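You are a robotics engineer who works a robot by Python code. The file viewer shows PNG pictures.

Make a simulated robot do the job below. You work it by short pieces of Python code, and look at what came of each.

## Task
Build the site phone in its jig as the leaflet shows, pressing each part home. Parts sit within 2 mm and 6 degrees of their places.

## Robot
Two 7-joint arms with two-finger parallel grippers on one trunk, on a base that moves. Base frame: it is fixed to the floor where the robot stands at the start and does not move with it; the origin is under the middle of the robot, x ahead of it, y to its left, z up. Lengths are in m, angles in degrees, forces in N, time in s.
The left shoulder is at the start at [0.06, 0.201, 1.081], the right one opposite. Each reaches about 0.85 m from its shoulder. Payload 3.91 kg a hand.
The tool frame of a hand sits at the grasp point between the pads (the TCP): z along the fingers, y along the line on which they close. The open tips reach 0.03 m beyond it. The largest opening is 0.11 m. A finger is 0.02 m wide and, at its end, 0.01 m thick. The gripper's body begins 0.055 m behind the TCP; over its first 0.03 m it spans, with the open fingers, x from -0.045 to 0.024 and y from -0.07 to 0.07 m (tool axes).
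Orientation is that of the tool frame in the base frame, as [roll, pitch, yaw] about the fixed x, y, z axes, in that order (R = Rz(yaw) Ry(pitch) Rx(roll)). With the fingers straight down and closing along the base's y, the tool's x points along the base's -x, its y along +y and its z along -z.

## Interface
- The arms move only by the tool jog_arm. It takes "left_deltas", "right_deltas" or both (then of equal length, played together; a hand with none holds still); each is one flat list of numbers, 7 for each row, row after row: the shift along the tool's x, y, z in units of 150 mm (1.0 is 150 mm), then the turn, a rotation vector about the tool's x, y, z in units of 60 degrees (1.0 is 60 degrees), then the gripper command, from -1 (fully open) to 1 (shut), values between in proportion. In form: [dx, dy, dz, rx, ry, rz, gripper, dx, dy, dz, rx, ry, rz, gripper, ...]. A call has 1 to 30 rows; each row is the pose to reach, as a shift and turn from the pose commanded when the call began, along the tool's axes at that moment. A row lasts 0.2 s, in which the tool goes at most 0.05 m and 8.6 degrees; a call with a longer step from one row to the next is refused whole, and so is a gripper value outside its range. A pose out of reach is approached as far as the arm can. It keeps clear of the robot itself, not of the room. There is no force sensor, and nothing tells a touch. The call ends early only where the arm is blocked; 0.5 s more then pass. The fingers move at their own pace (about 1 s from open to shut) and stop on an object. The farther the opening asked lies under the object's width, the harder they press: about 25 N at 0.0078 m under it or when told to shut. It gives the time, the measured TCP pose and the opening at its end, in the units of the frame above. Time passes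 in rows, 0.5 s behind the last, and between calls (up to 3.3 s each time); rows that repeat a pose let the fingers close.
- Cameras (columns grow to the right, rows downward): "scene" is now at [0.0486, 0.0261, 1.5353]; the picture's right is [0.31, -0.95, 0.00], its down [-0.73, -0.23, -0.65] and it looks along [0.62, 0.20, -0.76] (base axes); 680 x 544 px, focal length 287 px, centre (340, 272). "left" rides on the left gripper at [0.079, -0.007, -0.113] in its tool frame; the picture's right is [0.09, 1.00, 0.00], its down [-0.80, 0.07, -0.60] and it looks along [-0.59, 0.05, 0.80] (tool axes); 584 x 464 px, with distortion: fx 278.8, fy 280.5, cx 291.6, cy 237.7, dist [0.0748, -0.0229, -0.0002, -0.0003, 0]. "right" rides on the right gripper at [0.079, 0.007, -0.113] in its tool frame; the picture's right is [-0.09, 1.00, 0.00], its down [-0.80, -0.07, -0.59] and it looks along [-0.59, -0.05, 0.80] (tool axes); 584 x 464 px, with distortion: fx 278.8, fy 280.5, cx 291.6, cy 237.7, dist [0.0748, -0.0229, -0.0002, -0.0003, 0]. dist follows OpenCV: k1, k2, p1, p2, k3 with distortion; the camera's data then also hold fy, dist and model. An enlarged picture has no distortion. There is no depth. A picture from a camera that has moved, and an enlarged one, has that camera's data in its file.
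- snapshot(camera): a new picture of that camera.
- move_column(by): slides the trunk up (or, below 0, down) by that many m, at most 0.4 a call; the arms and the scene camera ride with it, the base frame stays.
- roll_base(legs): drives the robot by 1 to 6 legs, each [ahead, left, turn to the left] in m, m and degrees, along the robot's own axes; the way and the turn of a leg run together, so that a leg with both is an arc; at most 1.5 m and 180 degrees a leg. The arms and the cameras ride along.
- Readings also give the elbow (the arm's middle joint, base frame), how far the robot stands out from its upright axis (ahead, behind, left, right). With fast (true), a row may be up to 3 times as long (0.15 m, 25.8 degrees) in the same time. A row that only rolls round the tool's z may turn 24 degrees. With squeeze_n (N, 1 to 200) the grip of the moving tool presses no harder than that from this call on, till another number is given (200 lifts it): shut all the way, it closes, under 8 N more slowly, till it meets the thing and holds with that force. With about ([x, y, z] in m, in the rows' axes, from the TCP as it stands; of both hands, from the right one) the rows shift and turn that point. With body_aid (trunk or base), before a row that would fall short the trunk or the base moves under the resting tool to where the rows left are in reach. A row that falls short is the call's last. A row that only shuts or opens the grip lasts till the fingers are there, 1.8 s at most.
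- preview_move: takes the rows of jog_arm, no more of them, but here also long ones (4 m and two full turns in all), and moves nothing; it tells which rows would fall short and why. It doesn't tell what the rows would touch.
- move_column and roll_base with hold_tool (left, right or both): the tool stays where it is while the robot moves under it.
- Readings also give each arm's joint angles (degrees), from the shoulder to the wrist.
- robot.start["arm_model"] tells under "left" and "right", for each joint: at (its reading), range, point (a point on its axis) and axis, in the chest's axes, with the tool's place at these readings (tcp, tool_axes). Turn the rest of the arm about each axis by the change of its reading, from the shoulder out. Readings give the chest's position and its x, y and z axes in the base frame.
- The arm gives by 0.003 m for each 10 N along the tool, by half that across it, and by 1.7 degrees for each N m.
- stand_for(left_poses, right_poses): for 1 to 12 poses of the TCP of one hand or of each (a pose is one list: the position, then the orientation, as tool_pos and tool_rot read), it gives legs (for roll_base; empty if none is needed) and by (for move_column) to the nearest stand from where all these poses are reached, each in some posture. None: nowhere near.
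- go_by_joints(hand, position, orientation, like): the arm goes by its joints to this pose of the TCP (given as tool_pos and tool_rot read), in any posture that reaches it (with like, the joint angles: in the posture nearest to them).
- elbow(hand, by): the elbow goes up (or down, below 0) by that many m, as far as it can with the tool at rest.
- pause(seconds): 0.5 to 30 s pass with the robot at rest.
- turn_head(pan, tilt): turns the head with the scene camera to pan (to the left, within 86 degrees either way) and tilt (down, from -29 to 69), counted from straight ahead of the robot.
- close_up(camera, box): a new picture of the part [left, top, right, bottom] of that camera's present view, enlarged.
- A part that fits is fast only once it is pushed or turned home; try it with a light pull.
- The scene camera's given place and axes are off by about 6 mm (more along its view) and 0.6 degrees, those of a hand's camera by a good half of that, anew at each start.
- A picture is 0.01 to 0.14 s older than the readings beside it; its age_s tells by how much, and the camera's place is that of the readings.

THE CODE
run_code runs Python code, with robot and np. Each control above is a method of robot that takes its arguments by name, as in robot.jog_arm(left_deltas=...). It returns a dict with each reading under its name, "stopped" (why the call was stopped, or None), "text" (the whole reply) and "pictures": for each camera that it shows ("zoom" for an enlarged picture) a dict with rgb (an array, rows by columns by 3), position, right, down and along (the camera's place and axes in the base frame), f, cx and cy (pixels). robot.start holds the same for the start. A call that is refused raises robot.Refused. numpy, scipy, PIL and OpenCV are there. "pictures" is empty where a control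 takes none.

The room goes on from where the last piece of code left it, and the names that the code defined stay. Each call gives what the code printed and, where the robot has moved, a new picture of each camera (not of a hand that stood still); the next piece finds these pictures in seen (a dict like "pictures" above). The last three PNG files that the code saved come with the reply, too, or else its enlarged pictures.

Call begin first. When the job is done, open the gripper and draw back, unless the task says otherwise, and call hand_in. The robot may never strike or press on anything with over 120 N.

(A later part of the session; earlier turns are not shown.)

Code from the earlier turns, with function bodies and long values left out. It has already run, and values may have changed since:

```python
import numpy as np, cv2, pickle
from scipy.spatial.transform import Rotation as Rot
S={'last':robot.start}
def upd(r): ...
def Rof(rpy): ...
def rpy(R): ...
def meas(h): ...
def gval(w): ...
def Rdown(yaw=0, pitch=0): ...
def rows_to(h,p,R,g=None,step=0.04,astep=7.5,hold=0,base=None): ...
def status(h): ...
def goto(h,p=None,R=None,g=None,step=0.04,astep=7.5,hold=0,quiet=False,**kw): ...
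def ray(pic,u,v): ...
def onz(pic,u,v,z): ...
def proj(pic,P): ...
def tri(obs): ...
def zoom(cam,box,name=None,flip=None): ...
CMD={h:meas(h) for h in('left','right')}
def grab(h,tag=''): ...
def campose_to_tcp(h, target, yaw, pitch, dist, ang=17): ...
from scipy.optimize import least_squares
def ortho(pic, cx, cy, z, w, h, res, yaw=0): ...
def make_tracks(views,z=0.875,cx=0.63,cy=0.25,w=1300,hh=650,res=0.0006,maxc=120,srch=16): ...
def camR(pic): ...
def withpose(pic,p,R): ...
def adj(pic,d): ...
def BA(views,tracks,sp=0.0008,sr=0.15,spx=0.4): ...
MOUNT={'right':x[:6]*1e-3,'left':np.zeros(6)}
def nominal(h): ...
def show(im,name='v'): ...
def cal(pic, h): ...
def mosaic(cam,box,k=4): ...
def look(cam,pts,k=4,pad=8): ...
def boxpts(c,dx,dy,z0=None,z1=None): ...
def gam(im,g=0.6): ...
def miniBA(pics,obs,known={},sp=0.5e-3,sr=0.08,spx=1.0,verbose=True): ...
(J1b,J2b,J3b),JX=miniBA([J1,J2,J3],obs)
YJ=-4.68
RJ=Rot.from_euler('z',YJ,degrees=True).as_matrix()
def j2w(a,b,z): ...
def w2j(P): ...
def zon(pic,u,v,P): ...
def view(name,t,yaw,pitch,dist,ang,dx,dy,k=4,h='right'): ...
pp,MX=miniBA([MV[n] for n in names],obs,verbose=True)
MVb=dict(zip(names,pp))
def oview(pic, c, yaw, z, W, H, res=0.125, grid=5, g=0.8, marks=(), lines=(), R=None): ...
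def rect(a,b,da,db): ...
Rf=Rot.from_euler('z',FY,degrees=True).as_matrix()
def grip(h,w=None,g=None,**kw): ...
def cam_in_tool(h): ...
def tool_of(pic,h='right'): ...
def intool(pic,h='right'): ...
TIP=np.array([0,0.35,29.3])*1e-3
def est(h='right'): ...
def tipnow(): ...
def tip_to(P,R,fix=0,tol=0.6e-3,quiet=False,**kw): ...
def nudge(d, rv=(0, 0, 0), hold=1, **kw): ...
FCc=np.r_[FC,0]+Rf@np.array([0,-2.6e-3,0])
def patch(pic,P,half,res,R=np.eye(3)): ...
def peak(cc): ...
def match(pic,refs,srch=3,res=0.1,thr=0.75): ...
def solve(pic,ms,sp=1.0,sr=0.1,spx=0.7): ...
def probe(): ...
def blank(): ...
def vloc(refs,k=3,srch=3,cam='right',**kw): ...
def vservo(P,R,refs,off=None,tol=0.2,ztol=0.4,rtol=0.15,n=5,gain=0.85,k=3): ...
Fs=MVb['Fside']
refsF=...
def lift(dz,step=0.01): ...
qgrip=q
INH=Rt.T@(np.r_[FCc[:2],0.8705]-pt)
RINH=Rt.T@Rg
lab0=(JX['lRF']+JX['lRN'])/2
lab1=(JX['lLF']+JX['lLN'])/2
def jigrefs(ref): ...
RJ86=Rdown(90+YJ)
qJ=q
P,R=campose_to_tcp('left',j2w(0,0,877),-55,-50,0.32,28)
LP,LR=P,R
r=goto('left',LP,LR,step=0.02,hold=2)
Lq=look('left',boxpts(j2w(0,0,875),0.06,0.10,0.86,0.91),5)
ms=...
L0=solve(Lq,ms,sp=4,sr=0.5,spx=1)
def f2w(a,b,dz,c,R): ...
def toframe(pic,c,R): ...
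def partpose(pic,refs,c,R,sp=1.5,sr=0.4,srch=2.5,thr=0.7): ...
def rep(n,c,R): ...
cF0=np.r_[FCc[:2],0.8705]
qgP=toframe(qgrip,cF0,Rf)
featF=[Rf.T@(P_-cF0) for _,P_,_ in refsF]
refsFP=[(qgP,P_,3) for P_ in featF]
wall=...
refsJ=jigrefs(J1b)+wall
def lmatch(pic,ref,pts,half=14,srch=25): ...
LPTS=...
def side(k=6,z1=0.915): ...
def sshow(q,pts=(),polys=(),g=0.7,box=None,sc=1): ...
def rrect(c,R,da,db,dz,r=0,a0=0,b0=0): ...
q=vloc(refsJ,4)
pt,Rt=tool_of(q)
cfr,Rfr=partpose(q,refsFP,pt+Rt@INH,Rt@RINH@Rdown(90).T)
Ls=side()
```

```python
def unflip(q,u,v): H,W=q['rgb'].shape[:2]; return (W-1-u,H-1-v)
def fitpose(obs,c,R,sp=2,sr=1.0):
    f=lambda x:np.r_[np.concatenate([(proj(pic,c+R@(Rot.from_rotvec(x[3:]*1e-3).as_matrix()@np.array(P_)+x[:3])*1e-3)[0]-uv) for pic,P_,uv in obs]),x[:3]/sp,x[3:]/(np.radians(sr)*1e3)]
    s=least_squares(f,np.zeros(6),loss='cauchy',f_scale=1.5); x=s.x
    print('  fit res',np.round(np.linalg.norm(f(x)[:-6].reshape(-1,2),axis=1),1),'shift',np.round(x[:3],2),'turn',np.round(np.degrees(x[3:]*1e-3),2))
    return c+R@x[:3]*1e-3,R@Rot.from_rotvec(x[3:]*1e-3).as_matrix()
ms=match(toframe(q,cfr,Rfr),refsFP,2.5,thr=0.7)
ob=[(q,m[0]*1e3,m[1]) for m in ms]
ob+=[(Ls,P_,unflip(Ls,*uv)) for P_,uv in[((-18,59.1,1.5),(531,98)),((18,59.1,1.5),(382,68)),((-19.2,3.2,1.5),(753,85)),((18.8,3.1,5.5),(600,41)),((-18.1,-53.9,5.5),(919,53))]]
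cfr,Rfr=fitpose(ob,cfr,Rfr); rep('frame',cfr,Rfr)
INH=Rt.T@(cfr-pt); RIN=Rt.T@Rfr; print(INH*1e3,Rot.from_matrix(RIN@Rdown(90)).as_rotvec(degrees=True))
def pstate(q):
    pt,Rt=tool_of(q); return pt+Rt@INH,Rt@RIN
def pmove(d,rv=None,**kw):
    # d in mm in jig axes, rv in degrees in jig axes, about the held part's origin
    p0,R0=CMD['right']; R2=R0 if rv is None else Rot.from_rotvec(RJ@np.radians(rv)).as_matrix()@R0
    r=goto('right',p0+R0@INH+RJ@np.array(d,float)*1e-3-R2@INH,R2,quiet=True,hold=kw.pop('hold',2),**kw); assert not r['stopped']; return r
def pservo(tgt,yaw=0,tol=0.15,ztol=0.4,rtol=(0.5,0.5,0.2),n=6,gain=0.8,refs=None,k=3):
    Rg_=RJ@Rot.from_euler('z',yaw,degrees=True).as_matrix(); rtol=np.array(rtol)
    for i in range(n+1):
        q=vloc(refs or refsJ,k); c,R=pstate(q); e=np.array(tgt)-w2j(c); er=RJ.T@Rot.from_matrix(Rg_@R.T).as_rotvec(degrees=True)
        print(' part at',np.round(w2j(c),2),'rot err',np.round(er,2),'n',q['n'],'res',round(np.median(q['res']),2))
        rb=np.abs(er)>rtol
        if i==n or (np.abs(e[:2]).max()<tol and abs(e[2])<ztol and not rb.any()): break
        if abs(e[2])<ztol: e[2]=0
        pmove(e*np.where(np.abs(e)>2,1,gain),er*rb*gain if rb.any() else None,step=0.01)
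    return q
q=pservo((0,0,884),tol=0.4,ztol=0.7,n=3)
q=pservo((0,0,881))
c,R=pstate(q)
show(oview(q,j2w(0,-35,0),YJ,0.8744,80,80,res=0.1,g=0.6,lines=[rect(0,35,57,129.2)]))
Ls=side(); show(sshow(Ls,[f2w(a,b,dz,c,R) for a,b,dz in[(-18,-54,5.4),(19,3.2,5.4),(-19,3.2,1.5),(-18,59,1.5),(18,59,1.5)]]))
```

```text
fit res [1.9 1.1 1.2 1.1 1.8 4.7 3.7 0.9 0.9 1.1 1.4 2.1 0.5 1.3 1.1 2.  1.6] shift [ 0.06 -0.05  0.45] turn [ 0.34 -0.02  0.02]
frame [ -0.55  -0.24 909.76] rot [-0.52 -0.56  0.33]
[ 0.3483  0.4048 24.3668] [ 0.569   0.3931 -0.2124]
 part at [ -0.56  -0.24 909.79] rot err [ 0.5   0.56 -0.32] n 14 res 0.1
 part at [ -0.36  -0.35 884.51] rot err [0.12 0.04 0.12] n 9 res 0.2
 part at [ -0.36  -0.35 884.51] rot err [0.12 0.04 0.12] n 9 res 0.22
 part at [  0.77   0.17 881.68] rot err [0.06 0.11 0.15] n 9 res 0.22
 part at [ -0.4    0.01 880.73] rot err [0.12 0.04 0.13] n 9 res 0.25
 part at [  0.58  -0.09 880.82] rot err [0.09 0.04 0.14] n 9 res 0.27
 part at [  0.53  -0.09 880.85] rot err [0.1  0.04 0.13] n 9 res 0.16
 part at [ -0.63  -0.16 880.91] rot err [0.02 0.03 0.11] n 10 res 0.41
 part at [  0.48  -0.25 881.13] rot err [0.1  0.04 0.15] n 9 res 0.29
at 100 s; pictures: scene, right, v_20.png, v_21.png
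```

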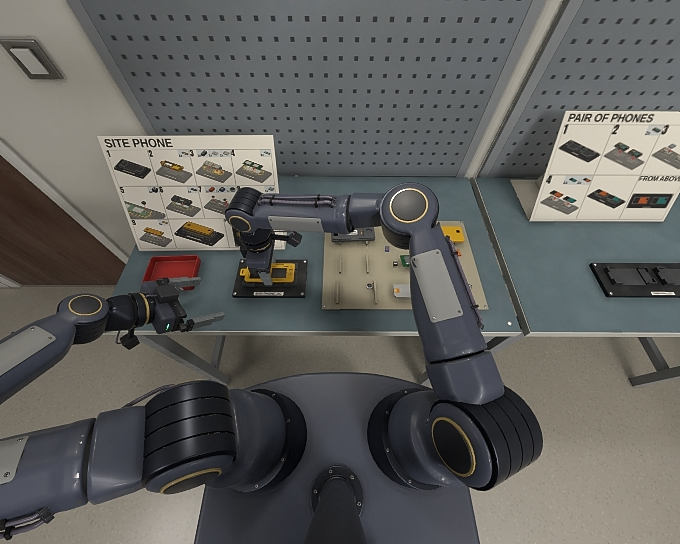

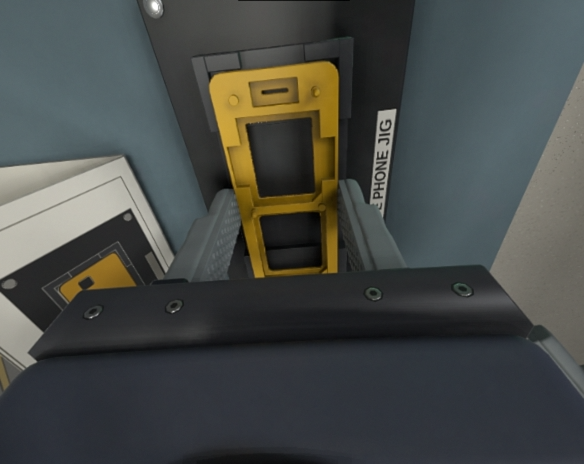

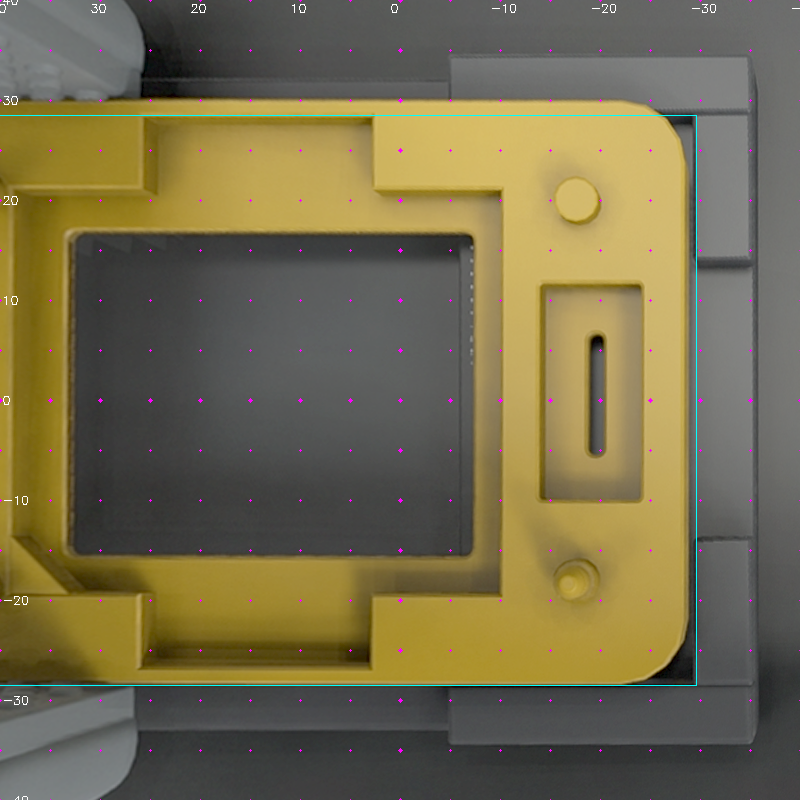

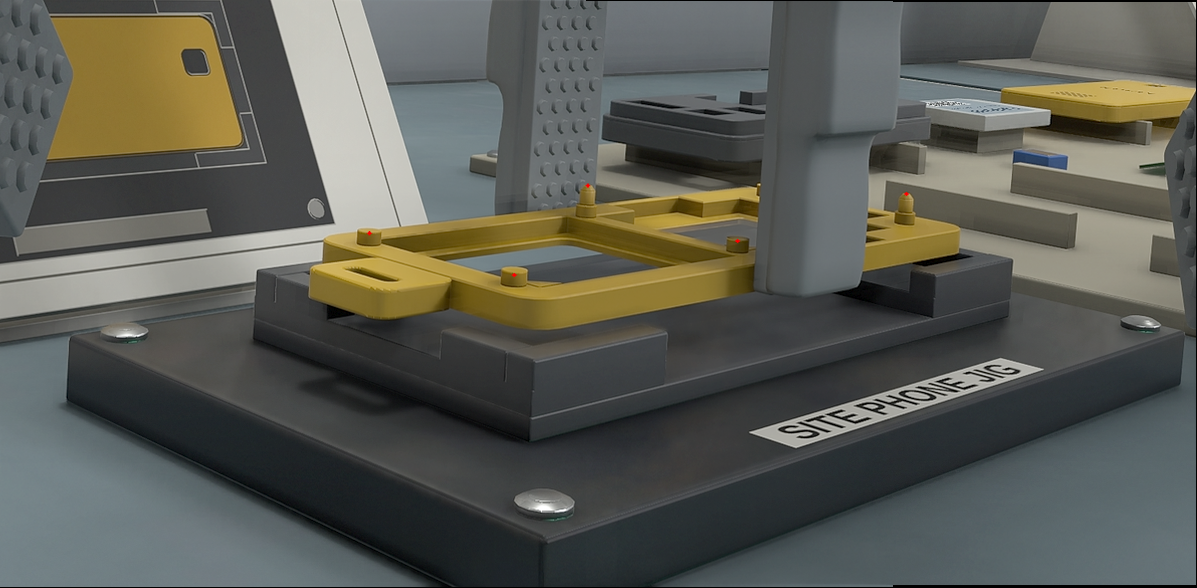

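```python
def where(tag=''):
    q=vloc(refsJ,2); c,R=pstate(q); p0,R0=CMD['right']; cc=w2j(p0+R0@INH)
    print(tag,'cmd',np.round(cc,2),'vis',np.round(w2j(c),2),'d',np.round(w2j(c)-cc,2),S['last']['right_joint angles'],S['last']['chest position']); return q
where()
upd(robot.pause(seconds=3)); where('pause')
for i in range(8): pmove((-0.12,0,0)); where('-')
upd(robot.pause(seconds=3)); where('pause')
for i in range(8): pmove((0.12,0,0)); where('+')
blank()
```

```text
cmd [  0.     0.26 880.09] vis [  0.48  -0.23 881.14] d [ 0.47 -0.49  1.06] [-17.6, 81.4, 54.0, 67.6, -70.0, 80.5, -11.6] [0.1642, 0.3179, 1.0784]
pause cmd [  0.     0.26 880.09] vis [  0.4   -0.22 881.12] d [ 0.39 -0.48  1.03] [-17.6, 81.4, 54.0, 67.7, -70.0, 80.5, -11.6] [0.1642, 0.3179, 1.0784]
- cmd [ -0.12   0.26 880.09] vis [  0.4   -0.23 881.12] d [ 0.52 -0.49  1.03] [-17.6, 81.4, 54.0, 67.7, -70.0, 80.5, -11.6] [0.1642, 0.3179, 1.0784]
- cmd [ -0.24   0.26 880.09] vis [  0.3   -0.28 880.32] d [ 0.54 -0.54  0.24] [-17.6, 81.4, 53.9, 67.7, -70.0, 80.4, -11.5] [0.1642, 0.3179, 1.0784]
- cmd [ -0.36   0.26 880.09] vis [  0.28  -0.3  880.24] d [ 0.64 -0.56  0.16] [-17.6, 81.4, 53.9, 67.7, -70.0, 80.4, -11.5] [0.1642, 0.3179, 1.0784]
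- cmd [ -0.48   0.26 880.09] vis [ -0.81  -0.39 880.36] d [-0.34 -0.64  0.27] [-17.6, 81.3, 53.9, 68.0, -70.0, 80.3, -11.4] [0.1642, 0.3179, 1.0784]
- cmd [ -0.6    0.26 880.09] vis [ -0.81  -0.37 880.35] d [-0.21 -0.63  0.27] [-17.6, 81.3, 53.9, 68.0, -70.0, 80.3, -11.4] [0.1642, 0.3179, 1.0784]
- cmd [ -0.72   0.26 880.09] vis [ -0.81  -0.37 880.36] d [-0.1  -0.63  0.27] [-17.6, 81.3, 53.9, 68.0, -70.0, 80.3, -11.4] [0.1642, 0.3179, 1.0784]
- cmd [ -0.84   0.26 880.09] vis [ -0.81  -0.37 880.35] d [ 0.03 -0.63  0.27] [-17.6, 81.3, 53.9, 68.0, -70.0, 80.3, -11.4] [0.1642, 0.3179, 1.0784]
- cmd [ -0.96   0.26 880.09] vis [ -0.8   -0.37 880.35] d [ 0.15 -0.63  0.27] [-17.6, 81.3, 53.9, 68.0, -70.0, 80.3, -11.4] [0.1642, 0.3179, 1.0784]
pause cmd [ -0.96   0.26 880.09] vis [ -0.81  -0.37 880.36] d [ 0.15 -0.63  0.27] [-17.6, 81.3, 53.9, 68.0, -70.0, 80.3, -11.4] [0.1642, 0.3179, 1.0784]
+ cmd [ -0.84   0.26 880.09] vis [ -0.81  -0.37 880.35] d [ 0.03 -0.63  0.26] [-17.6, 81.3, 53.9, 68.0, -70.0, 80.3, -11.4] [0.1642, 0.3179, 1.0784]
+ cmd [ -0.72   0.26 880.09] vis [ -0.81  -0.38 880.36] d [-0.09 -0.63  0.28] [-17.6, 81.3, 53.9, 68.0, -70.0, 80.3, -11.4] [0.1642, 0.3179, 1.0784]
+ cmd [ -0.6    0.26 880.09] vis [ -0.81  -0.38 880.35] d [-0.21 -0.64  0.26] [-17.6, 81.3, 53.9, 68.0, -70.0, 80.3, -11.4] [0.1642, 0.3179, 1.0784]
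+ cmd [ -0.48   0.26 880.09] vis [ -0.85   0.59 880.5 ] d [-0.37  0.33  0.41] [-17.8, 81.4, 53.9, 67.8, -70.0, 80.3, -11.4] [0.1642, 0.3179, 1.0784]
+ cmd [ -0.36   0.26 880.09] vis [  0.07   0.47 880.53] d [0.42 0.21 0.45] [-17.8, 81.4, 53.9, 67.6, -69.9, 80.4, -11.5] [0.1642, 0.3179, 1.0784]
+ cmd [ -0.24   0.26 880.09] vis [  0.05   0.48 880.55] d [0.29 0.22 0.47] [-17.8, 81.4, 53.9, 67.6, -69.9, 80.4, -11.5] [0.1642, 0.3179, 1.0784]
+ cmd [ -0.12   0.26 880.09] vis [  0.06   0.47 880.56] d [0.18 0.21 0.47] [-17.8, 81.4, 53.9, 67.6, -69.9, 80.4, -11.5] [0.1642, 0.3179, 1.0784]
+ cmd [  0.     0.26 880.09] vis [  0.41  -0.05 880.83] d [ 0.41 -0.31  0.74] [-17.1, 82.4, 55.3, 67.7, -71.6, 81.0, -11.2] [0.1635, 0.3181, 1.0821]
at 118 s; pictures: scene, z_22.png
```

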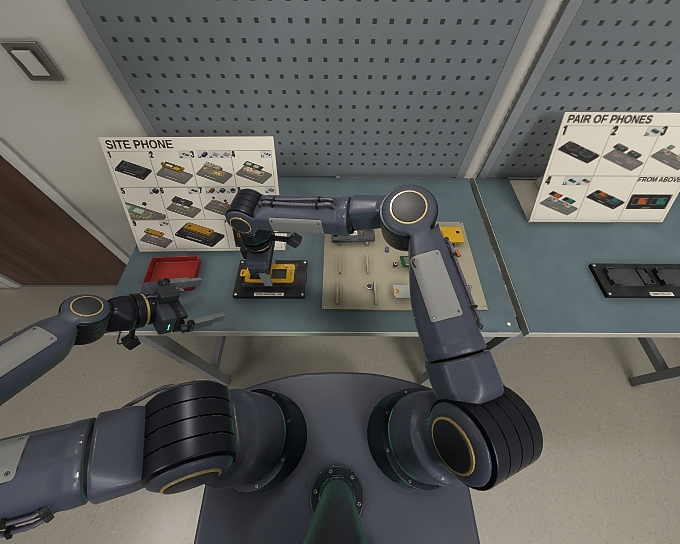

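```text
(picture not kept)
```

```python
def pwhere(refs=None,k=2):
    q=vloc(refs or refsJ,k); c,R=pstate(q); p0,R0=CMD['right']; cc=w2j(p0+R0@INH); v=w2j(c)
    print(' cmd',np.round(cc,2),'vis',np.round(v,2),'d',np.round(v-cc,2),'rot',np.round(Rot.from_matrix(RJ.T@R).as_rotvec(degrees=True),2),q['n']); return v,cc
def centre(tgt,tol=0.25,n=8,gain=0.5,refs=None):
    for i in range(n+1):
        v,cc=pwhere(refs); e=np.array(tgt[:2])-v[:2]
        if np.abs(e).max()<tol or i==n: return v,cc
        pmove(np.r_[e*gain,0])
def descend(tgt,z,dz=0.7,gain=0.4,refs=None,block=1.2):
    v,cc=pwhere(refs); d0=(v-cc)[2]
    while v[2]>z+0.25:
        e=np.array(tgt[:2])-v[:2]; e=np.where(np.abs(e)>0.2,e*gain,0)
        pmove(np.r_[e,-min(dz,v[2]-z)],hold=1); v,cc=pwhere(refs)
        if (v-cc)[2]-d0>block: print('blocked?'); return False
    return True
centre((0,0))
descend((0,0),877.5)
c,R=pstate(S['q'])
Ls=side(); show(sshow(Ls,[f2w(a,b,dz,c,R) for a,b,dz in[(-18,-54,5.4),(19,3.2,5.4),(-19,3.2,1.5),(-18,59,1.5),(18,59,1.5)]]))
```

```text
cmd [  0.     0.26 880.09] vis [  0.41  -0.05 880.83] d [ 0.41 -0.31  0.74] rot [-0.07 -0.05 -0.13] 9
 cmd [ -0.2    0.28 880.09] vis [  0.35   0.   880.7 ] d [ 0.55 -0.28  0.62] rot [-0.06 -0.06 -0.13] 9
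 cmd [ -0.38   0.28 880.09] vis [  0.36   0.01 880.7 ] d [ 0.74 -0.27  0.61] rot [-0.06 -0.06 -0.14] 9
 cmd [ -0.56   0.28 880.09] vis [ -0.7   -0.08 880.87] d [-0.14 -0.35  0.79] rot [-0.06 -0.08 -0.16] 9
 cmd [ -0.21   0.31 880.09] vis [ -0.71  -0.07 880.82] d [-0.5  -0.38  0.74] rot [-0.07 -0.08 -0.15] 9
 cmd [  0.15   0.35 880.09] vis [  0.2   -0.12 880.89] d [ 0.05 -0.47  0.8 ] rot [-0.14 -0.04 -0.18] 9
 cmd [  0.15   0.35 880.09] vis [  0.2   -0.12 880.89] d [ 0.05 -0.47  0.8 ] rot [-0.14 -0.04 -0.18] 9
 cmd [  0.15   0.35 879.39] vis [  0.19  -0.11 880.9 ] d [ 0.04 -0.46  1.51] rot [-0.13 -0.04 -0.18] 9
 cmd [  0.15   0.35 878.69] vis [  0.87   0.24 879.9 ] d [ 0.72 -0.11  1.22] rot [-0.15  0.07 -0.22] 9
 cmd [ -0.2    0.25 877.99] vis [  0.63   0.87 879.4 ] d [0.83 0.62 1.41] rot [ 0.05 -0.02 -0.16] 9
 cmd [ -0.45  -0.09 877.29] vis [  0.36   0.31 878.77] d [0.81 0.4  1.48] rot [-0.01 -0.05 -0.18] 9
 cmd [ -0.6   -0.22 876.59] vis [  0.32  -0.22 877.83] d [0.92 0.   1.25] rot [-0.06 -0.15 -0.14] 9
 cmd [ -0.73  -0.13 876.25] vis [  0.25  -0.39 877.19] d [ 0.98 -0.26  0.93] rot [-0.05 -0.13 -0.16] 9
at 124 s; pictures: scene, right, v_23.png
```

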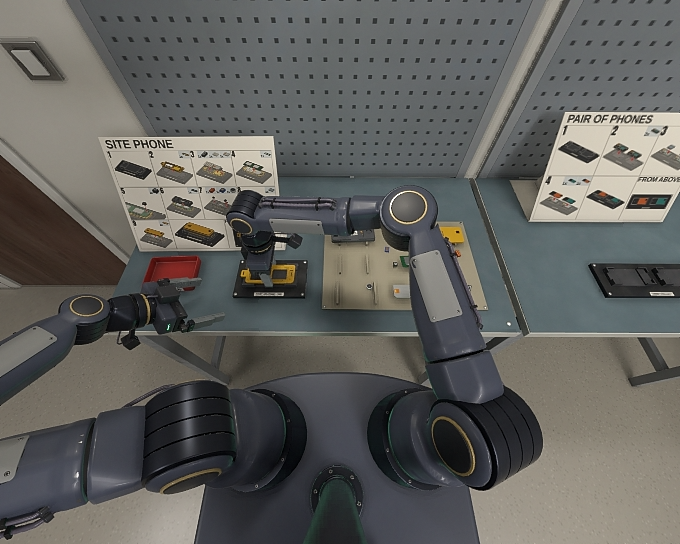

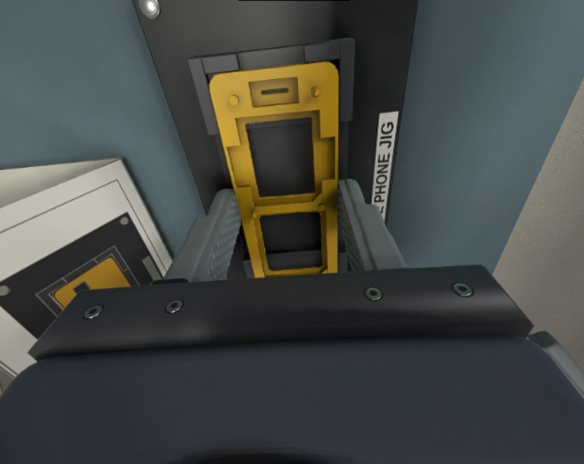

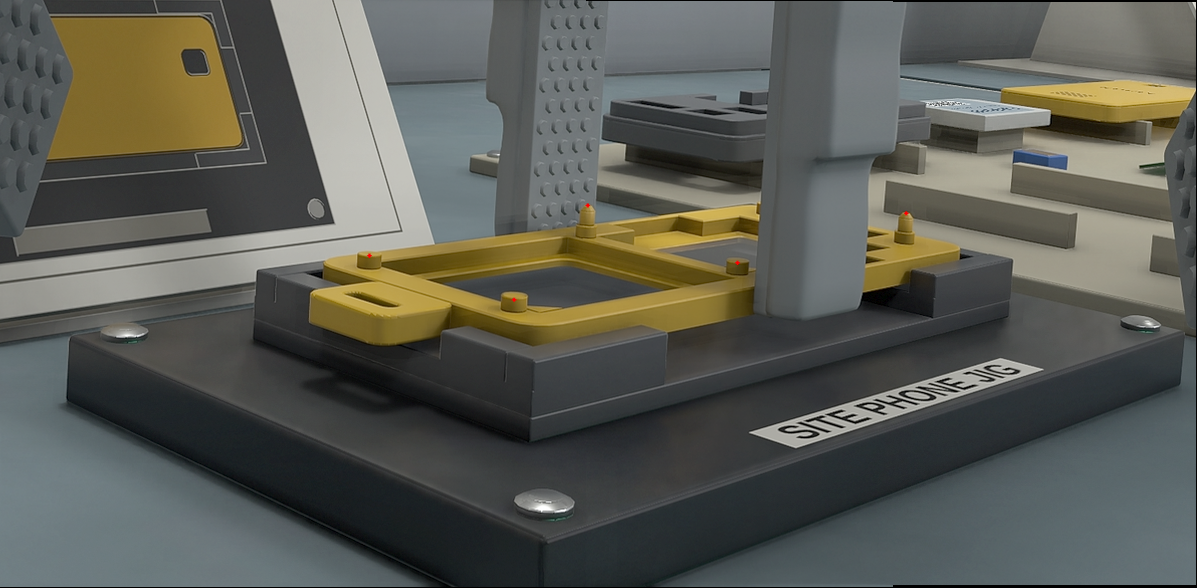

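```python
def press(give,dz=1.0,refs=None,maxn=16,d0=None):
    v,cc=pwhere(refs); d0=(v-cc)[2] if d0 is None else d0
    for i in range(maxn):
        pmove((0,0,-dz),hold=1); v,cc=pwhere(refs)
        if (v-cc)[2]-d0>give: break
    return v,cc
v,cc=press(5)
c,R=pstate(S['q'])
Ls=side(); show(sshow(Ls,[f2w(a,b,dz,c,R) for a,b,dz in[(-18,-54,5.4),(19,3.2,5.4),(-19,3.2,1.5),(-18,59,1.5),(18,59,1.5)]]))
```

```text
cmd [ -0.73  -0.13 876.25] vis [  0.25  -0.39 877.19] d [ 0.98 -0.26  0.94] rot [-0.05 -0.13 -0.16] 9
 cmd [ -0.73  -0.13 875.25] vis [  0.2   -0.44 876.3 ] d [ 0.93 -0.31  1.04] rot [-0.03 -0.03 -0.16] 9
 cmd [ -0.73  -0.13 874.25] vis [  0.16  -0.46 875.8 ] d [ 0.89 -0.33  1.54] rot [-0.28 -0.25 -0.14] 9
 cmd [ -0.73  -0.13 873.25] vis [  0.19  -0.46 875.66] d [ 0.92 -0.33  2.41] rot [-0.28 -0.29 -0.15] 9
 cmd [ -0.73  -0.13 872.25] vis [  0.21  -0.46 875.62] d [ 0.93 -0.33  3.36] rot [-0.28 -0.34 -0.16] 9
 cmd [ -0.73  -0.13 871.25] vis [  0.23  -0.45 875.61] d [ 0.95 -0.32  4.35] rot [-0.26 -0.35 -0.16] 9
 cmd [ -0.73  -0.13 870.25] vis [  0.25  -0.44 875.6 ] d [ 0.98 -0.31  5.34] rot [-0.25 -0.35 -0.16] 9
 cmd [ -0.73  -0.13 869.25] vis [  0.25  -0.42 875.66] d [ 0.97 -0.29  6.41] rot [-0.11 -0.39 -0.16] 9
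at 128 s; pictures: scene, v_24.png
```

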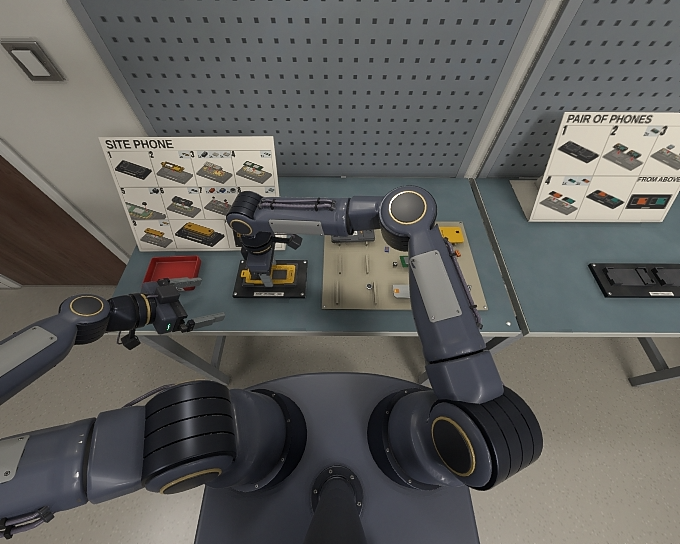

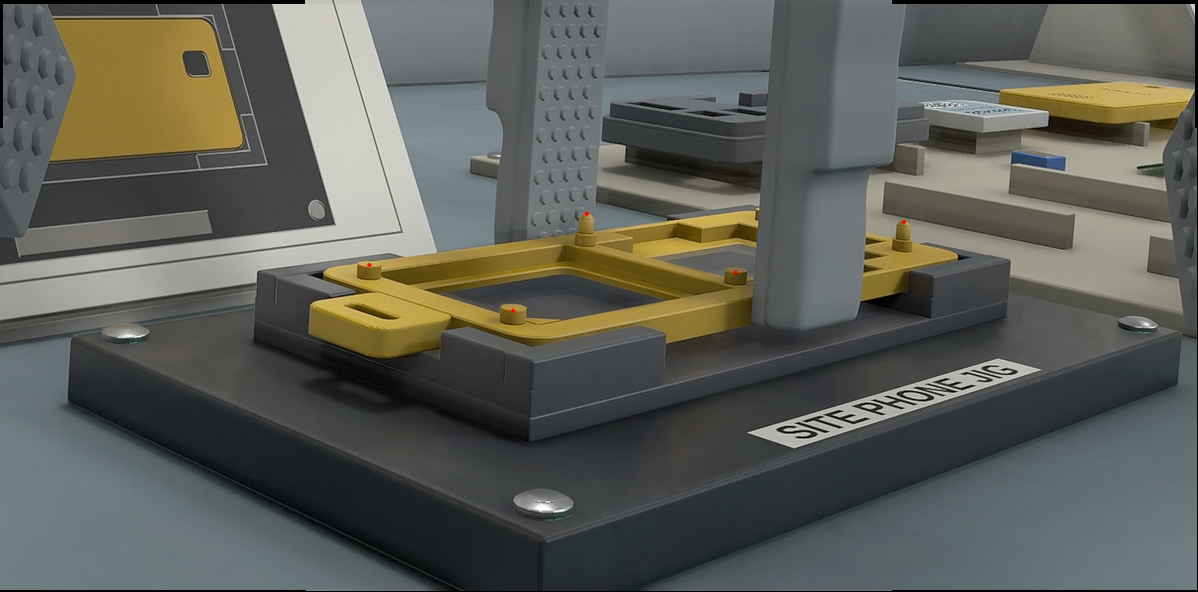

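```python
pmove((0,0,5)); pwhere()
for i in range(3): pmove((0,0,0.8)); pwhere()
blank()
```

```text
cmd [ -0.73  -0.13 874.25] vis [  0.22  -0.52 875.81] d [ 0.95 -0.39  1.55] rot [-0.   -0.18 -0.07] 9
 cmd [ -0.73  -0.13 875.05] vis [  0.19  -0.51 876.  ] d [ 0.92 -0.38  0.95] rot [ 0.08 -0.07 -0.06] 9
 cmd [ -0.73  -0.13 875.85] vis [ -0.08  -0.51 876.99] d [ 0.65 -0.38  1.14] rot [ 0.21 -0.06 -0.04] 9
 cmd [ -0.73  -0.13 876.65] vis [ -0.12  -0.52 877.07] d [ 0.6  -0.38  0.42] rot [ 0.28 -0.07 -0.02] 9
at 130 s; pictures: scene, z_25.png
```

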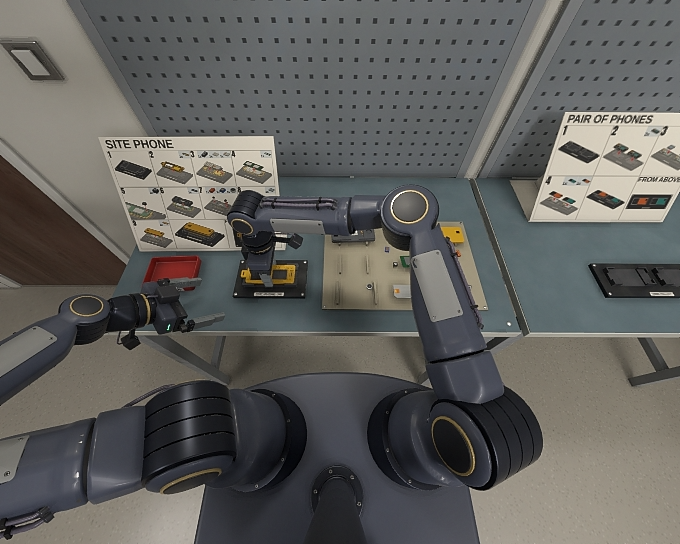

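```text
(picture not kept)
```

```python
pmove((0.3,0.3,-5),step=0.002); pwhere()
press(9,dz=1.5,d0=1.0)
pmove((0,0,8),step=0.003); pwhere()
for i in range(4): pmove((0,0,1)); pwhere()
c,R=pstate(S['q'])
Ls=side(); show(sshow(Ls,[f2w(a,b,dz,c,R) for a,b,dz in[(-18,-54,5.4),(19,3.2,5.4),(-19,3.2,1.5),(-18,59,1.5),(18,59,1.5)]]))
```

```text
cmd [ -0.43   0.17 871.65] vis [  0.13  -0.43 875.67] d [ 0.56 -0.6   4.02] rot [-0.11 -0.3  -0.16] 9
 cmd [ -0.43   0.17 871.65] vis [  0.13  -0.43 875.68] d [ 0.56 -0.6   4.02] rot [-0.11 -0.3  -0.16] 9
 cmd [ -0.43   0.17 870.15] vis [  0.18  -0.42 875.64] d [ 0.6  -0.59  5.49] rot [-0.1  -0.38 -0.17] 9
 cmd [ -0.43   0.17 868.65] vis [  0.2   -0.41 875.64] d [ 0.62 -0.58  6.99] rot [-0.09 -0.38 -0.16] 9
 cmd [ -0.43   0.17 867.15] vis [  0.21  -0.38 875.62] d [ 0.64 -0.55  8.46] rot [-0.08 -0.39 -0.16] 9
 cmd [ -0.43   0.17 865.65] vis [  0.23  -0.37 875.61] d [ 0.66 -0.54  9.96] rot [-0.06 -0.4  -0.16] 9
 cmd [ -0.43   0.17 864.15] vis [  0.25  -0.33 875.61] d [ 0.68 -0.5  11.45] rot [-0.02 -0.41 -0.16] 9
 cmd [ -0.43   0.17 872.15] vis [  0.31  -0.26 875.66] d [ 0.73 -0.43  3.5 ] rot [-0.03 -0.31 -0.16] 9
 cmd [ -0.43   0.17 873.15] vis [  0.33  -0.26 875.7 ] d [ 0.76 -0.43  2.54] rot [-0.03 -0.24 -0.15] 9
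 cmd [ -0.43   0.17 874.15] vis [  0.33  -0.28 875.72] d [ 0.76 -0.45  1.56] rot [-0.02 -0.11 -0.13] 9
 cmd [ -0.43   0.17 875.15] vis [  0.23  -0.45 875.85] d [ 0.66 -0.61  0.69] rot [-0.09 -0.01 -0.13] 9
 cmd [ -0.43   0.17 876.15] vis [  0.16  -0.46 877.05] d [ 0.59 -0.63  0.9 ] rot [-0.12 -0.03 -0.16] 9
at 138 s; pictures: scene, v_26.png
```

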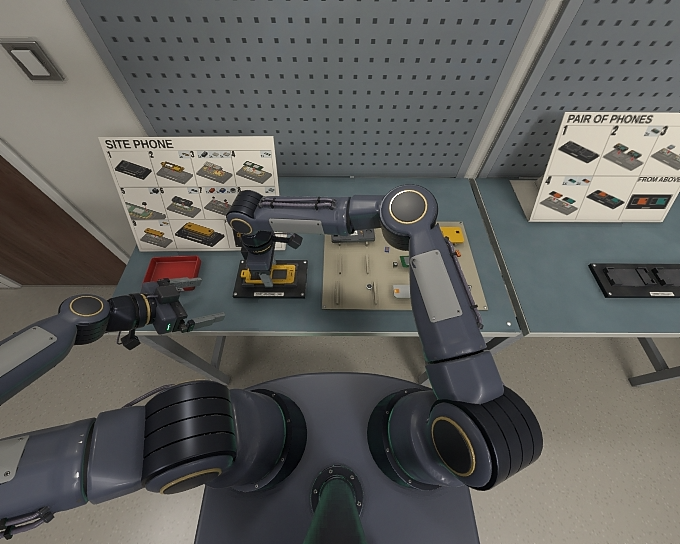

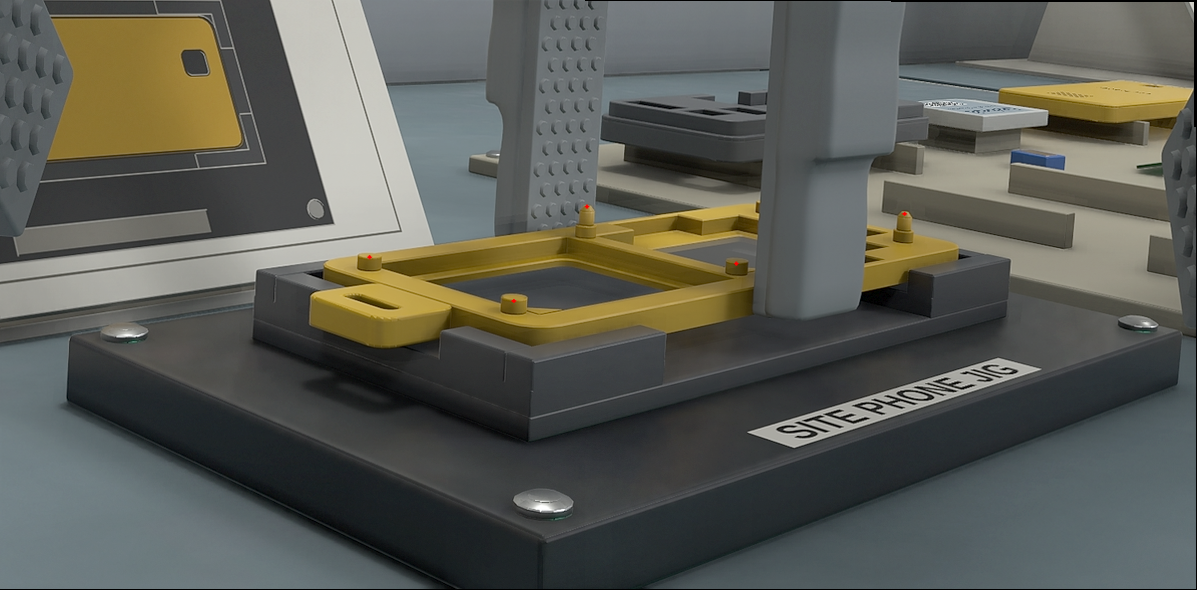

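```python
pmove((0.2,0.5,-3),step=0.002); pwhere()
pmove((0,0,1)); pwhere()
grip('right',0.068)
lift(0.02,0.01); 
tip_to(j2w(0,0,925),RJ86,hold=2)
qF=vloc(refsJ,4); print(qF['n'],qF['res'])
cFr,RFr=partpose(qF,refsFP,j2w(0,0,875.4),RJ,sp=(1,1,0.3),sr=(0.05,0.05,0.5)); rep('frame',cFr,RFr)
show(oview(qF,j2w(0,0,0),YJ,0.8754,170,80,g=0.7,lines=[rect(0,0,56,128),rect(0,31.2,43,51),rect(0,-23,39,47),rect(0,-54.9,21,10)]))
```

```text
cmd [ -0.23   0.67 873.15] vis [ -0.04  -0.44 875.73] d [ 0.18 -1.11  2.57] rot [-0.08 -0.13 -0.14] 9
 cmd [ -0.23   0.67 874.15] vis [  0.03   0.21 875.62] d [ 0.25 -0.45  1.47] rot [-0.05 -0.   -0.19] 9
width 0.0675 None
 tip [618.3 463.2 925.7] err [ 0.3 -1.1 -0.7] rot err [-0.31 -0.19 -0.1 ]
11 [0.127  0.0712 0.0619 0.0582 0.1266 0.0782 0.1233 0.1648 0.3382 0.3948 0.0951]
  part: n 12 res [0.6 1.3 1.3 2.7 1.3 3.6 3.5 2.  0.9 0.1 3.1 2.7] shift [-0.14  0.15 -0.05] turn [-0.01 -0.   -0.06]
frame [ -0.14   0.15 875.35] rot [-0.01 -0.   -0.06]
at 142 s; pictures: scene, right, v_27.png
```

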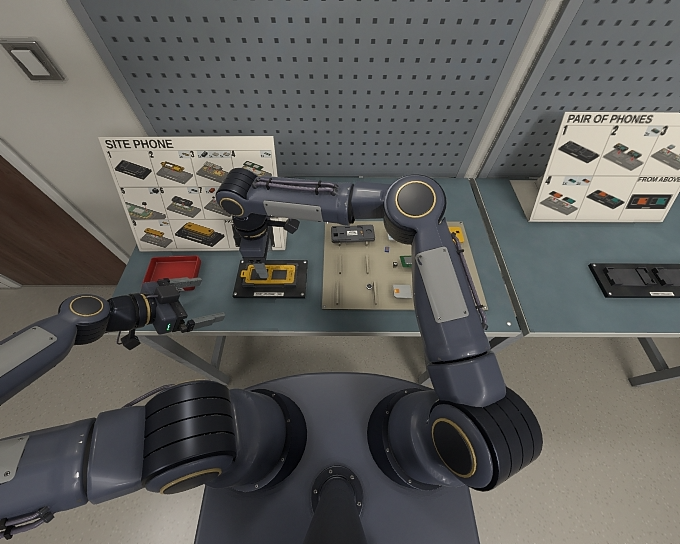

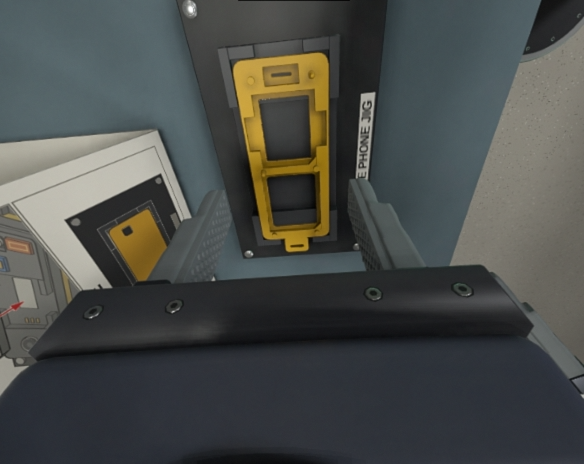

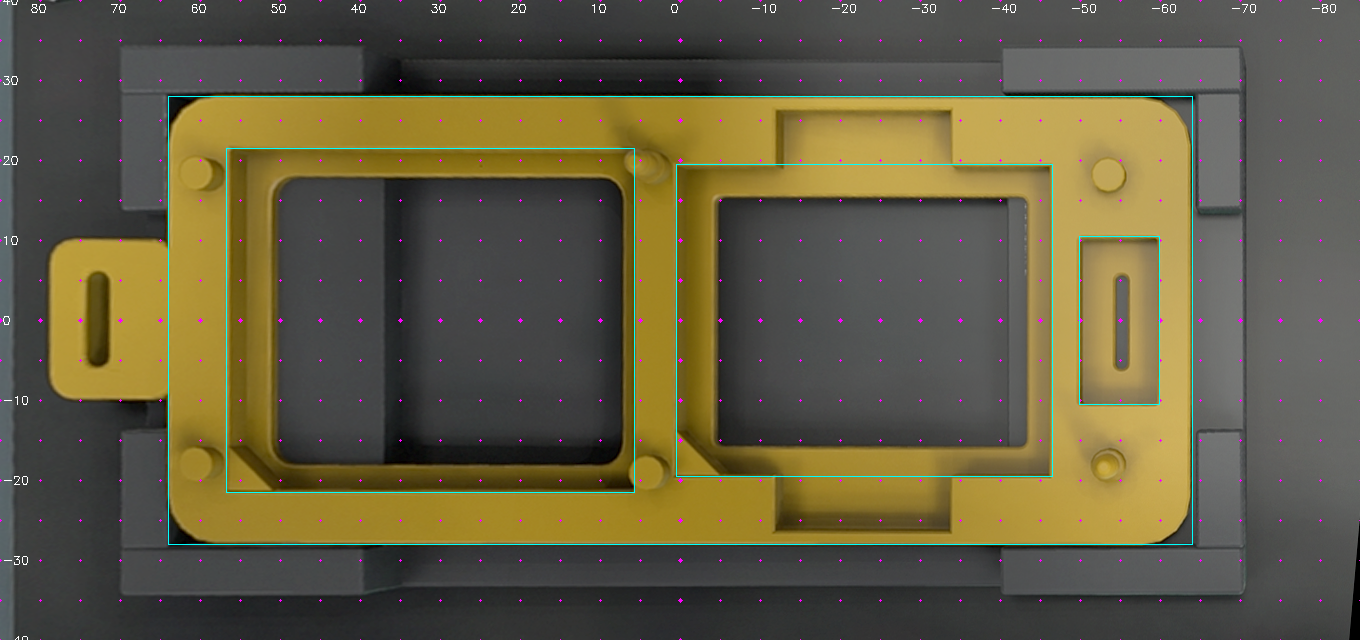

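```python
EC=np.mean([MX[k] for k in('E1','E2','E3','E4')],0); print(EC)
tip_to([0.60,0.25,0.96],Rdown(30),quiet=True)
P,R=campose_to_tcp('right',EC,-32,-35,0.22,25); print(P)
r=goto('right',P+[0,0,0.03],R,quiet=True)
r=goto('right',P,R,hold=2)
Ea=look('right',boxpts(EC,0.04,0.05),6); show(gam(Ea['rgb'],0.7))
grip('right',0.03)
tip_to([EC[0],EC[1],0.89],Rdown(-31.8),hold=2)
Eb=mosaic('right',[130,0,450,275],3); show(gam(Eb['rgb'],0.7))
```

```text
[ 0.5405 -0.0656  0.8613]
[ 0.4851 -0.0392  0.9241]
right pos [ 0.4849 -0.0376  0.9241] rot [180.0, 34.9, 148.1] w 0.0675 err mm [-0.1783  1.5887  0.0032] stop None
width 0.0294 None
 tip [539.9 -65.3 890.8] err [ 0.6 -0.2 -0.8] rot err [-0.15 -0.12 -0.01]
at 152 s; pictures: scene, right, v_28.png, v_29.png
```

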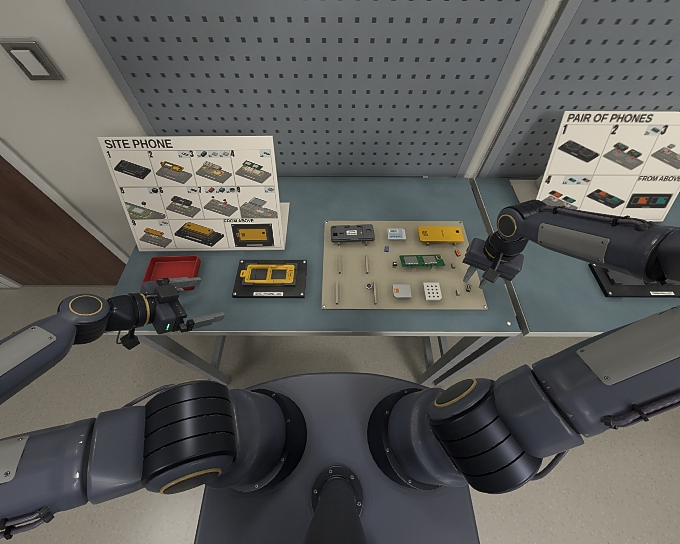

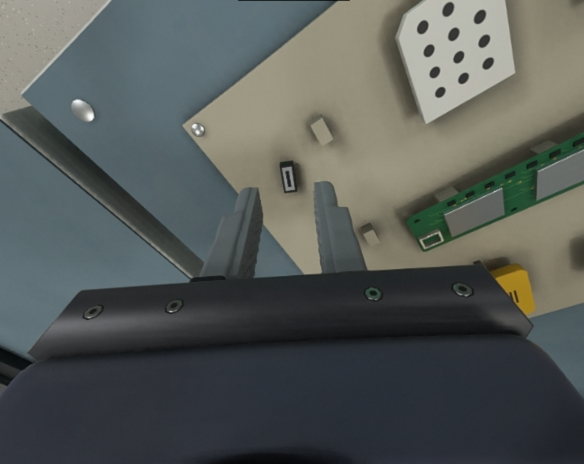

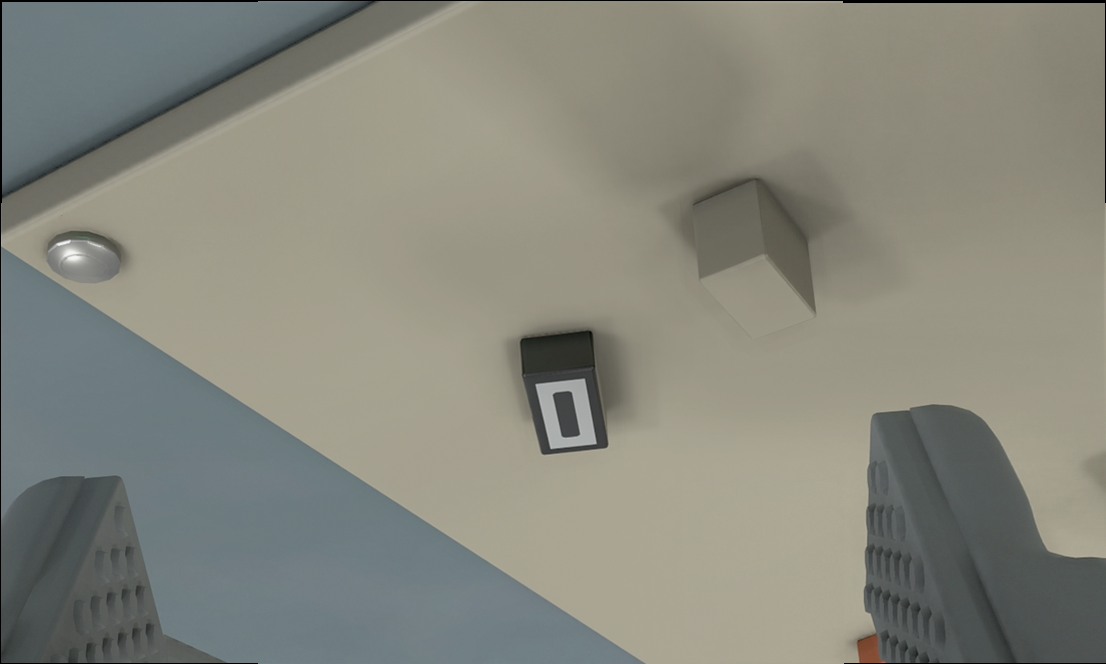

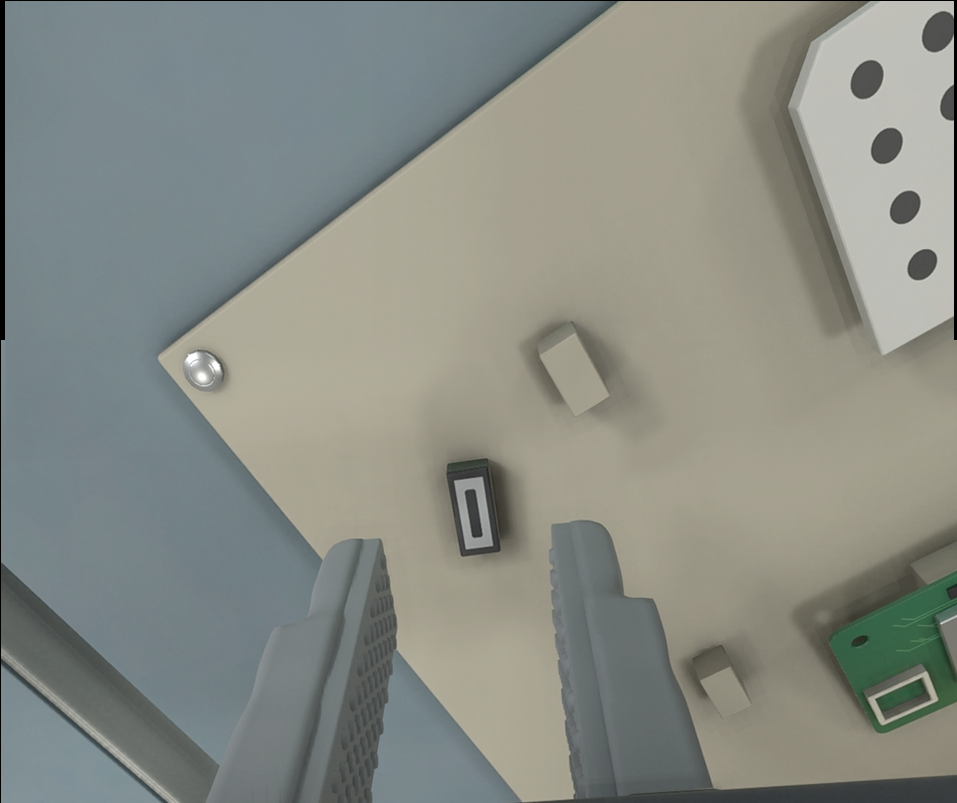

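```python
obs=dict(E1={0:(536,384),1:(454,480),2:(105,330),3:(148,431)},E2={0:(585,378),1:(483,476),2:(151,338),3:(177,438)},E3={0:(596,444),1:(493,545),2:(169,420),3:(178,514)},E4={0:(550,449),1:(465,549),2:(127,412),3:(148,507)},
scr={0:(84,258),1:(204,371)},p1={0:(700,278),1:(539,354),2:(224,248),3:(243,353)},p2={0:(765,254),1:(576,332),2:(274,242),3:(279,349)},p3={0:(816,315),1:(609,394),2:(325,327),3:(301,421)},p4={0:(753,337),1:(575,416),2:(276,332),3:(267,425)},
KdRN={1:(867,79)},KdRF={1:(922,264)},KRF={1:(882,354)},hRN={1:(860,641)})
(Eab,Ebb,_,_),EX=miniBA([Ea,Eb,MVb['Rfront'],MVb['Ntop']],obs,known={k:MX[k] for k in('KdRN','KdRF','KRF','hRN')},sp=[.6e-3,.6e-3,.05e-3,.05e-3],sr=[.08,.08,.01,.01])
EC=np.mean([EX[k] for k in('E1','E2','E3','E4')],0); d=EX['E4']+EX['E3']-EX['E1']-EX['E2']; EY=np.degrees(np.arctan2(d[1],d[0])); print(EC,EY)
tp=onz(Eab,524,375,EC[2]); print('bottom',zon(Eab,521,339,tp)); tp=onz(Eab,595,368,EC[2]); print('bottom',zon(Eab,592,331,tp)); print('post base',zon(Eab,757,179,EX['p2']))
show(np.hstack([oview(q_,EC,EY,EC[2],24,30,res=0.06,lines=[rect(0,0,20,9)]) for q_ in(Eab,Ebb)]))
```

```text
pose corr [[-0.52 -0.36 -0.32  0.12 -1.12 -0.04]
 [ 0.51 -0.45  1.92  0.25 -0.4   0.36]
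 [ 0.01 -0.02 -0.01  0.04  0.02  0.02]
 [-0.03  0.02 -0.   -0.05 -0.07 -0.06]]
E1 [531.9 -64.2 861.4] res [0.1 0.5 0.2 0.5]
E2 [534.6 -58.7 861.5] res [0.7 1.7 1.8 1.6]
E3 [549.1 -66.9 861.3] res [0.1 0.9 1.  0.9]
E4 [546.4 -72.5 861.2] res [1.1 1.2 1.2 2. ]
scr [485.3 -91.8 856.1] res [0. 0.]
p1 [521.  -34.8 865.4] res [0.6 1.6 1.1 2. ]
p2 [521.6 -27.2 865.5] res [0.7 0.6 0.1 2.8]
p3 [535.1 -28.3 865.7] res [0.4 0.8 0.2 0.4]
p4 [534.6 -36.  865.5] res [0.6 0.2 0.9 0.2]
KdRN [516.3  28.8 871.4] res [0.3]
KdRF [546.6  26.3 871.3] res [0.9]
KRF [556.9  15.5 871.1] res [0.6]
hRN [615.4 -12.1 868.4] res [1.4]
[ 0.5405 -0.0656  0.8613] -29.749572363558315
bottom [ 0.5294 -0.0642  0.8563]
bottom [ 0.5338 -0.0568  0.8562]
post base [ 0.5216 -0.0273  0.8562]
at 152 s; pictures: v_30.png
```

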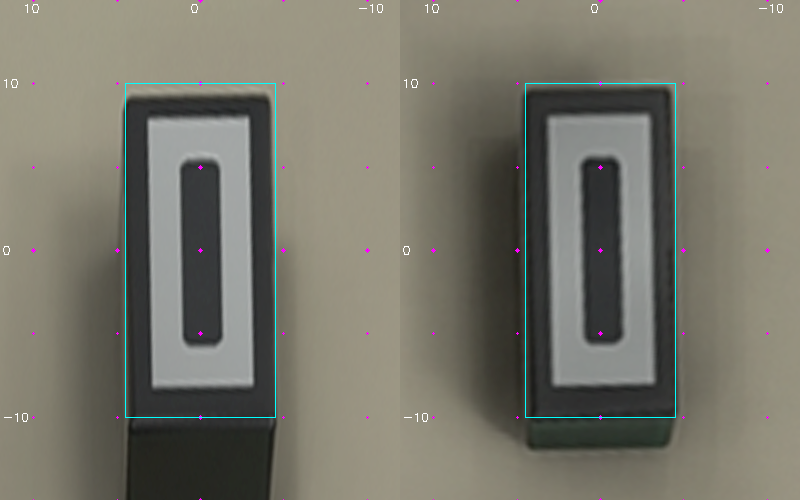

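```python
EY=-28.9; Re=Rdown(EY)
refsE=[(Ebb,EX[k],2.5) for k in('E1','E2','E3','E4','p1','p2','p3')]+[(Ebb,EX['scr'],5),(Ebb,MX['KdRF'],4),(Ebb,MX['KRF'],3),(Ebb,MX['hRN'],3)]
def tservo(P,refs,tol=(0.4,0.4,0.3),n=6,gain=0.6,k=2,srch=3):
    for i in range(n+1):
        q=vloc(refs,k,srch); pt,Rt=tool_of(q); t=pt+Rt@TIP; e=(np.array(P)-t)*1e3
        print(' tip',np.round(t*1e3,2),'err',np.round(e,2),'rpy',np.round(rpy(Rt@np.diag([-1.,1,-1])),2),'n',q['n'],'res',round(np.median(q['res']),2))
        bad=np.abs(e)>np.array(tol)
        if i==n or not bad.any(): return q
        nudge(np.where(np.abs(e)>2,e*0.9,e*gain*np.where(bad,1,0.5))*1e-3,hold=2,step=0.01)
grip('right',0.02)
tip_to([EC[0],EC[1],0.866],Re,hold=2,step=0.015)
q=tservo([EC[0],EC[1],0.865],refsE,tol=(0.6,0.6,1))
q=tservo([EC[0],EC[1],0.8585],refsE)
show(gam(q['rgb'],0.7))
```

```text
width 0.0196 None
 tip [538.7 -64.  866.4] err [ 1.8 -1.6 -0.4] rot err [-0.19  0.05 -0.12]
 tip [539.64 -65.33 866.44] err [ 0.85 -0.23 -1.44] rpy [  0.15   0.04 -28.72] n 11 res 0.22
 tip [540.42 -66.24 866.21] err [ 0.08  0.69 -1.21] rpy [  0.04   0.02 -28.88] n 11 res 0.16
 tip [540.29 -65.24 865.31] err [ 0.21 -0.32 -0.31] rpy [  0.02  -0.03 -28.89] n 11 res 0.16
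 tip [540.29 -65.24 865.32] err [ 0.21 -0.32 -6.82] rpy [  0.02  -0.03 -28.89] n 11 res 0.15
 tip [541.35 -65.28 858.03] err [-0.86 -0.28  0.47] rpy [  0.14   0.04 -28.89] n 11 res 0.19
 tip [540.19 -66.09 858.73] err [ 0.31  0.54 -0.23] rpy [  0.15   0.01 -28.87] n 11 res 0.21
 tip [540.15 -66.05 858.64] err [ 0.35  0.5  -0.14] rpy [  0.14   0.03 -28.88] n 11 res 0.24
 tip [540.12 -64.88 859.17] err [ 0.38 -0.68 -0.67] rpy [  0.06  -0.07 -28.91] n 11 res 0.13
 tip [539.89 -65.74 858.53] err [ 0.61  0.19 -0.03] rpy [  0.11   0.08 -28.86] n 11 res 0.2
 tip [539.87 -65.71 858.57] err [ 0.63  0.15 -0.07] rpy [  0.11   0.08 -28.86] n 11 res 0.19
at 159 s; pictures: scene, right, v_31.png
```

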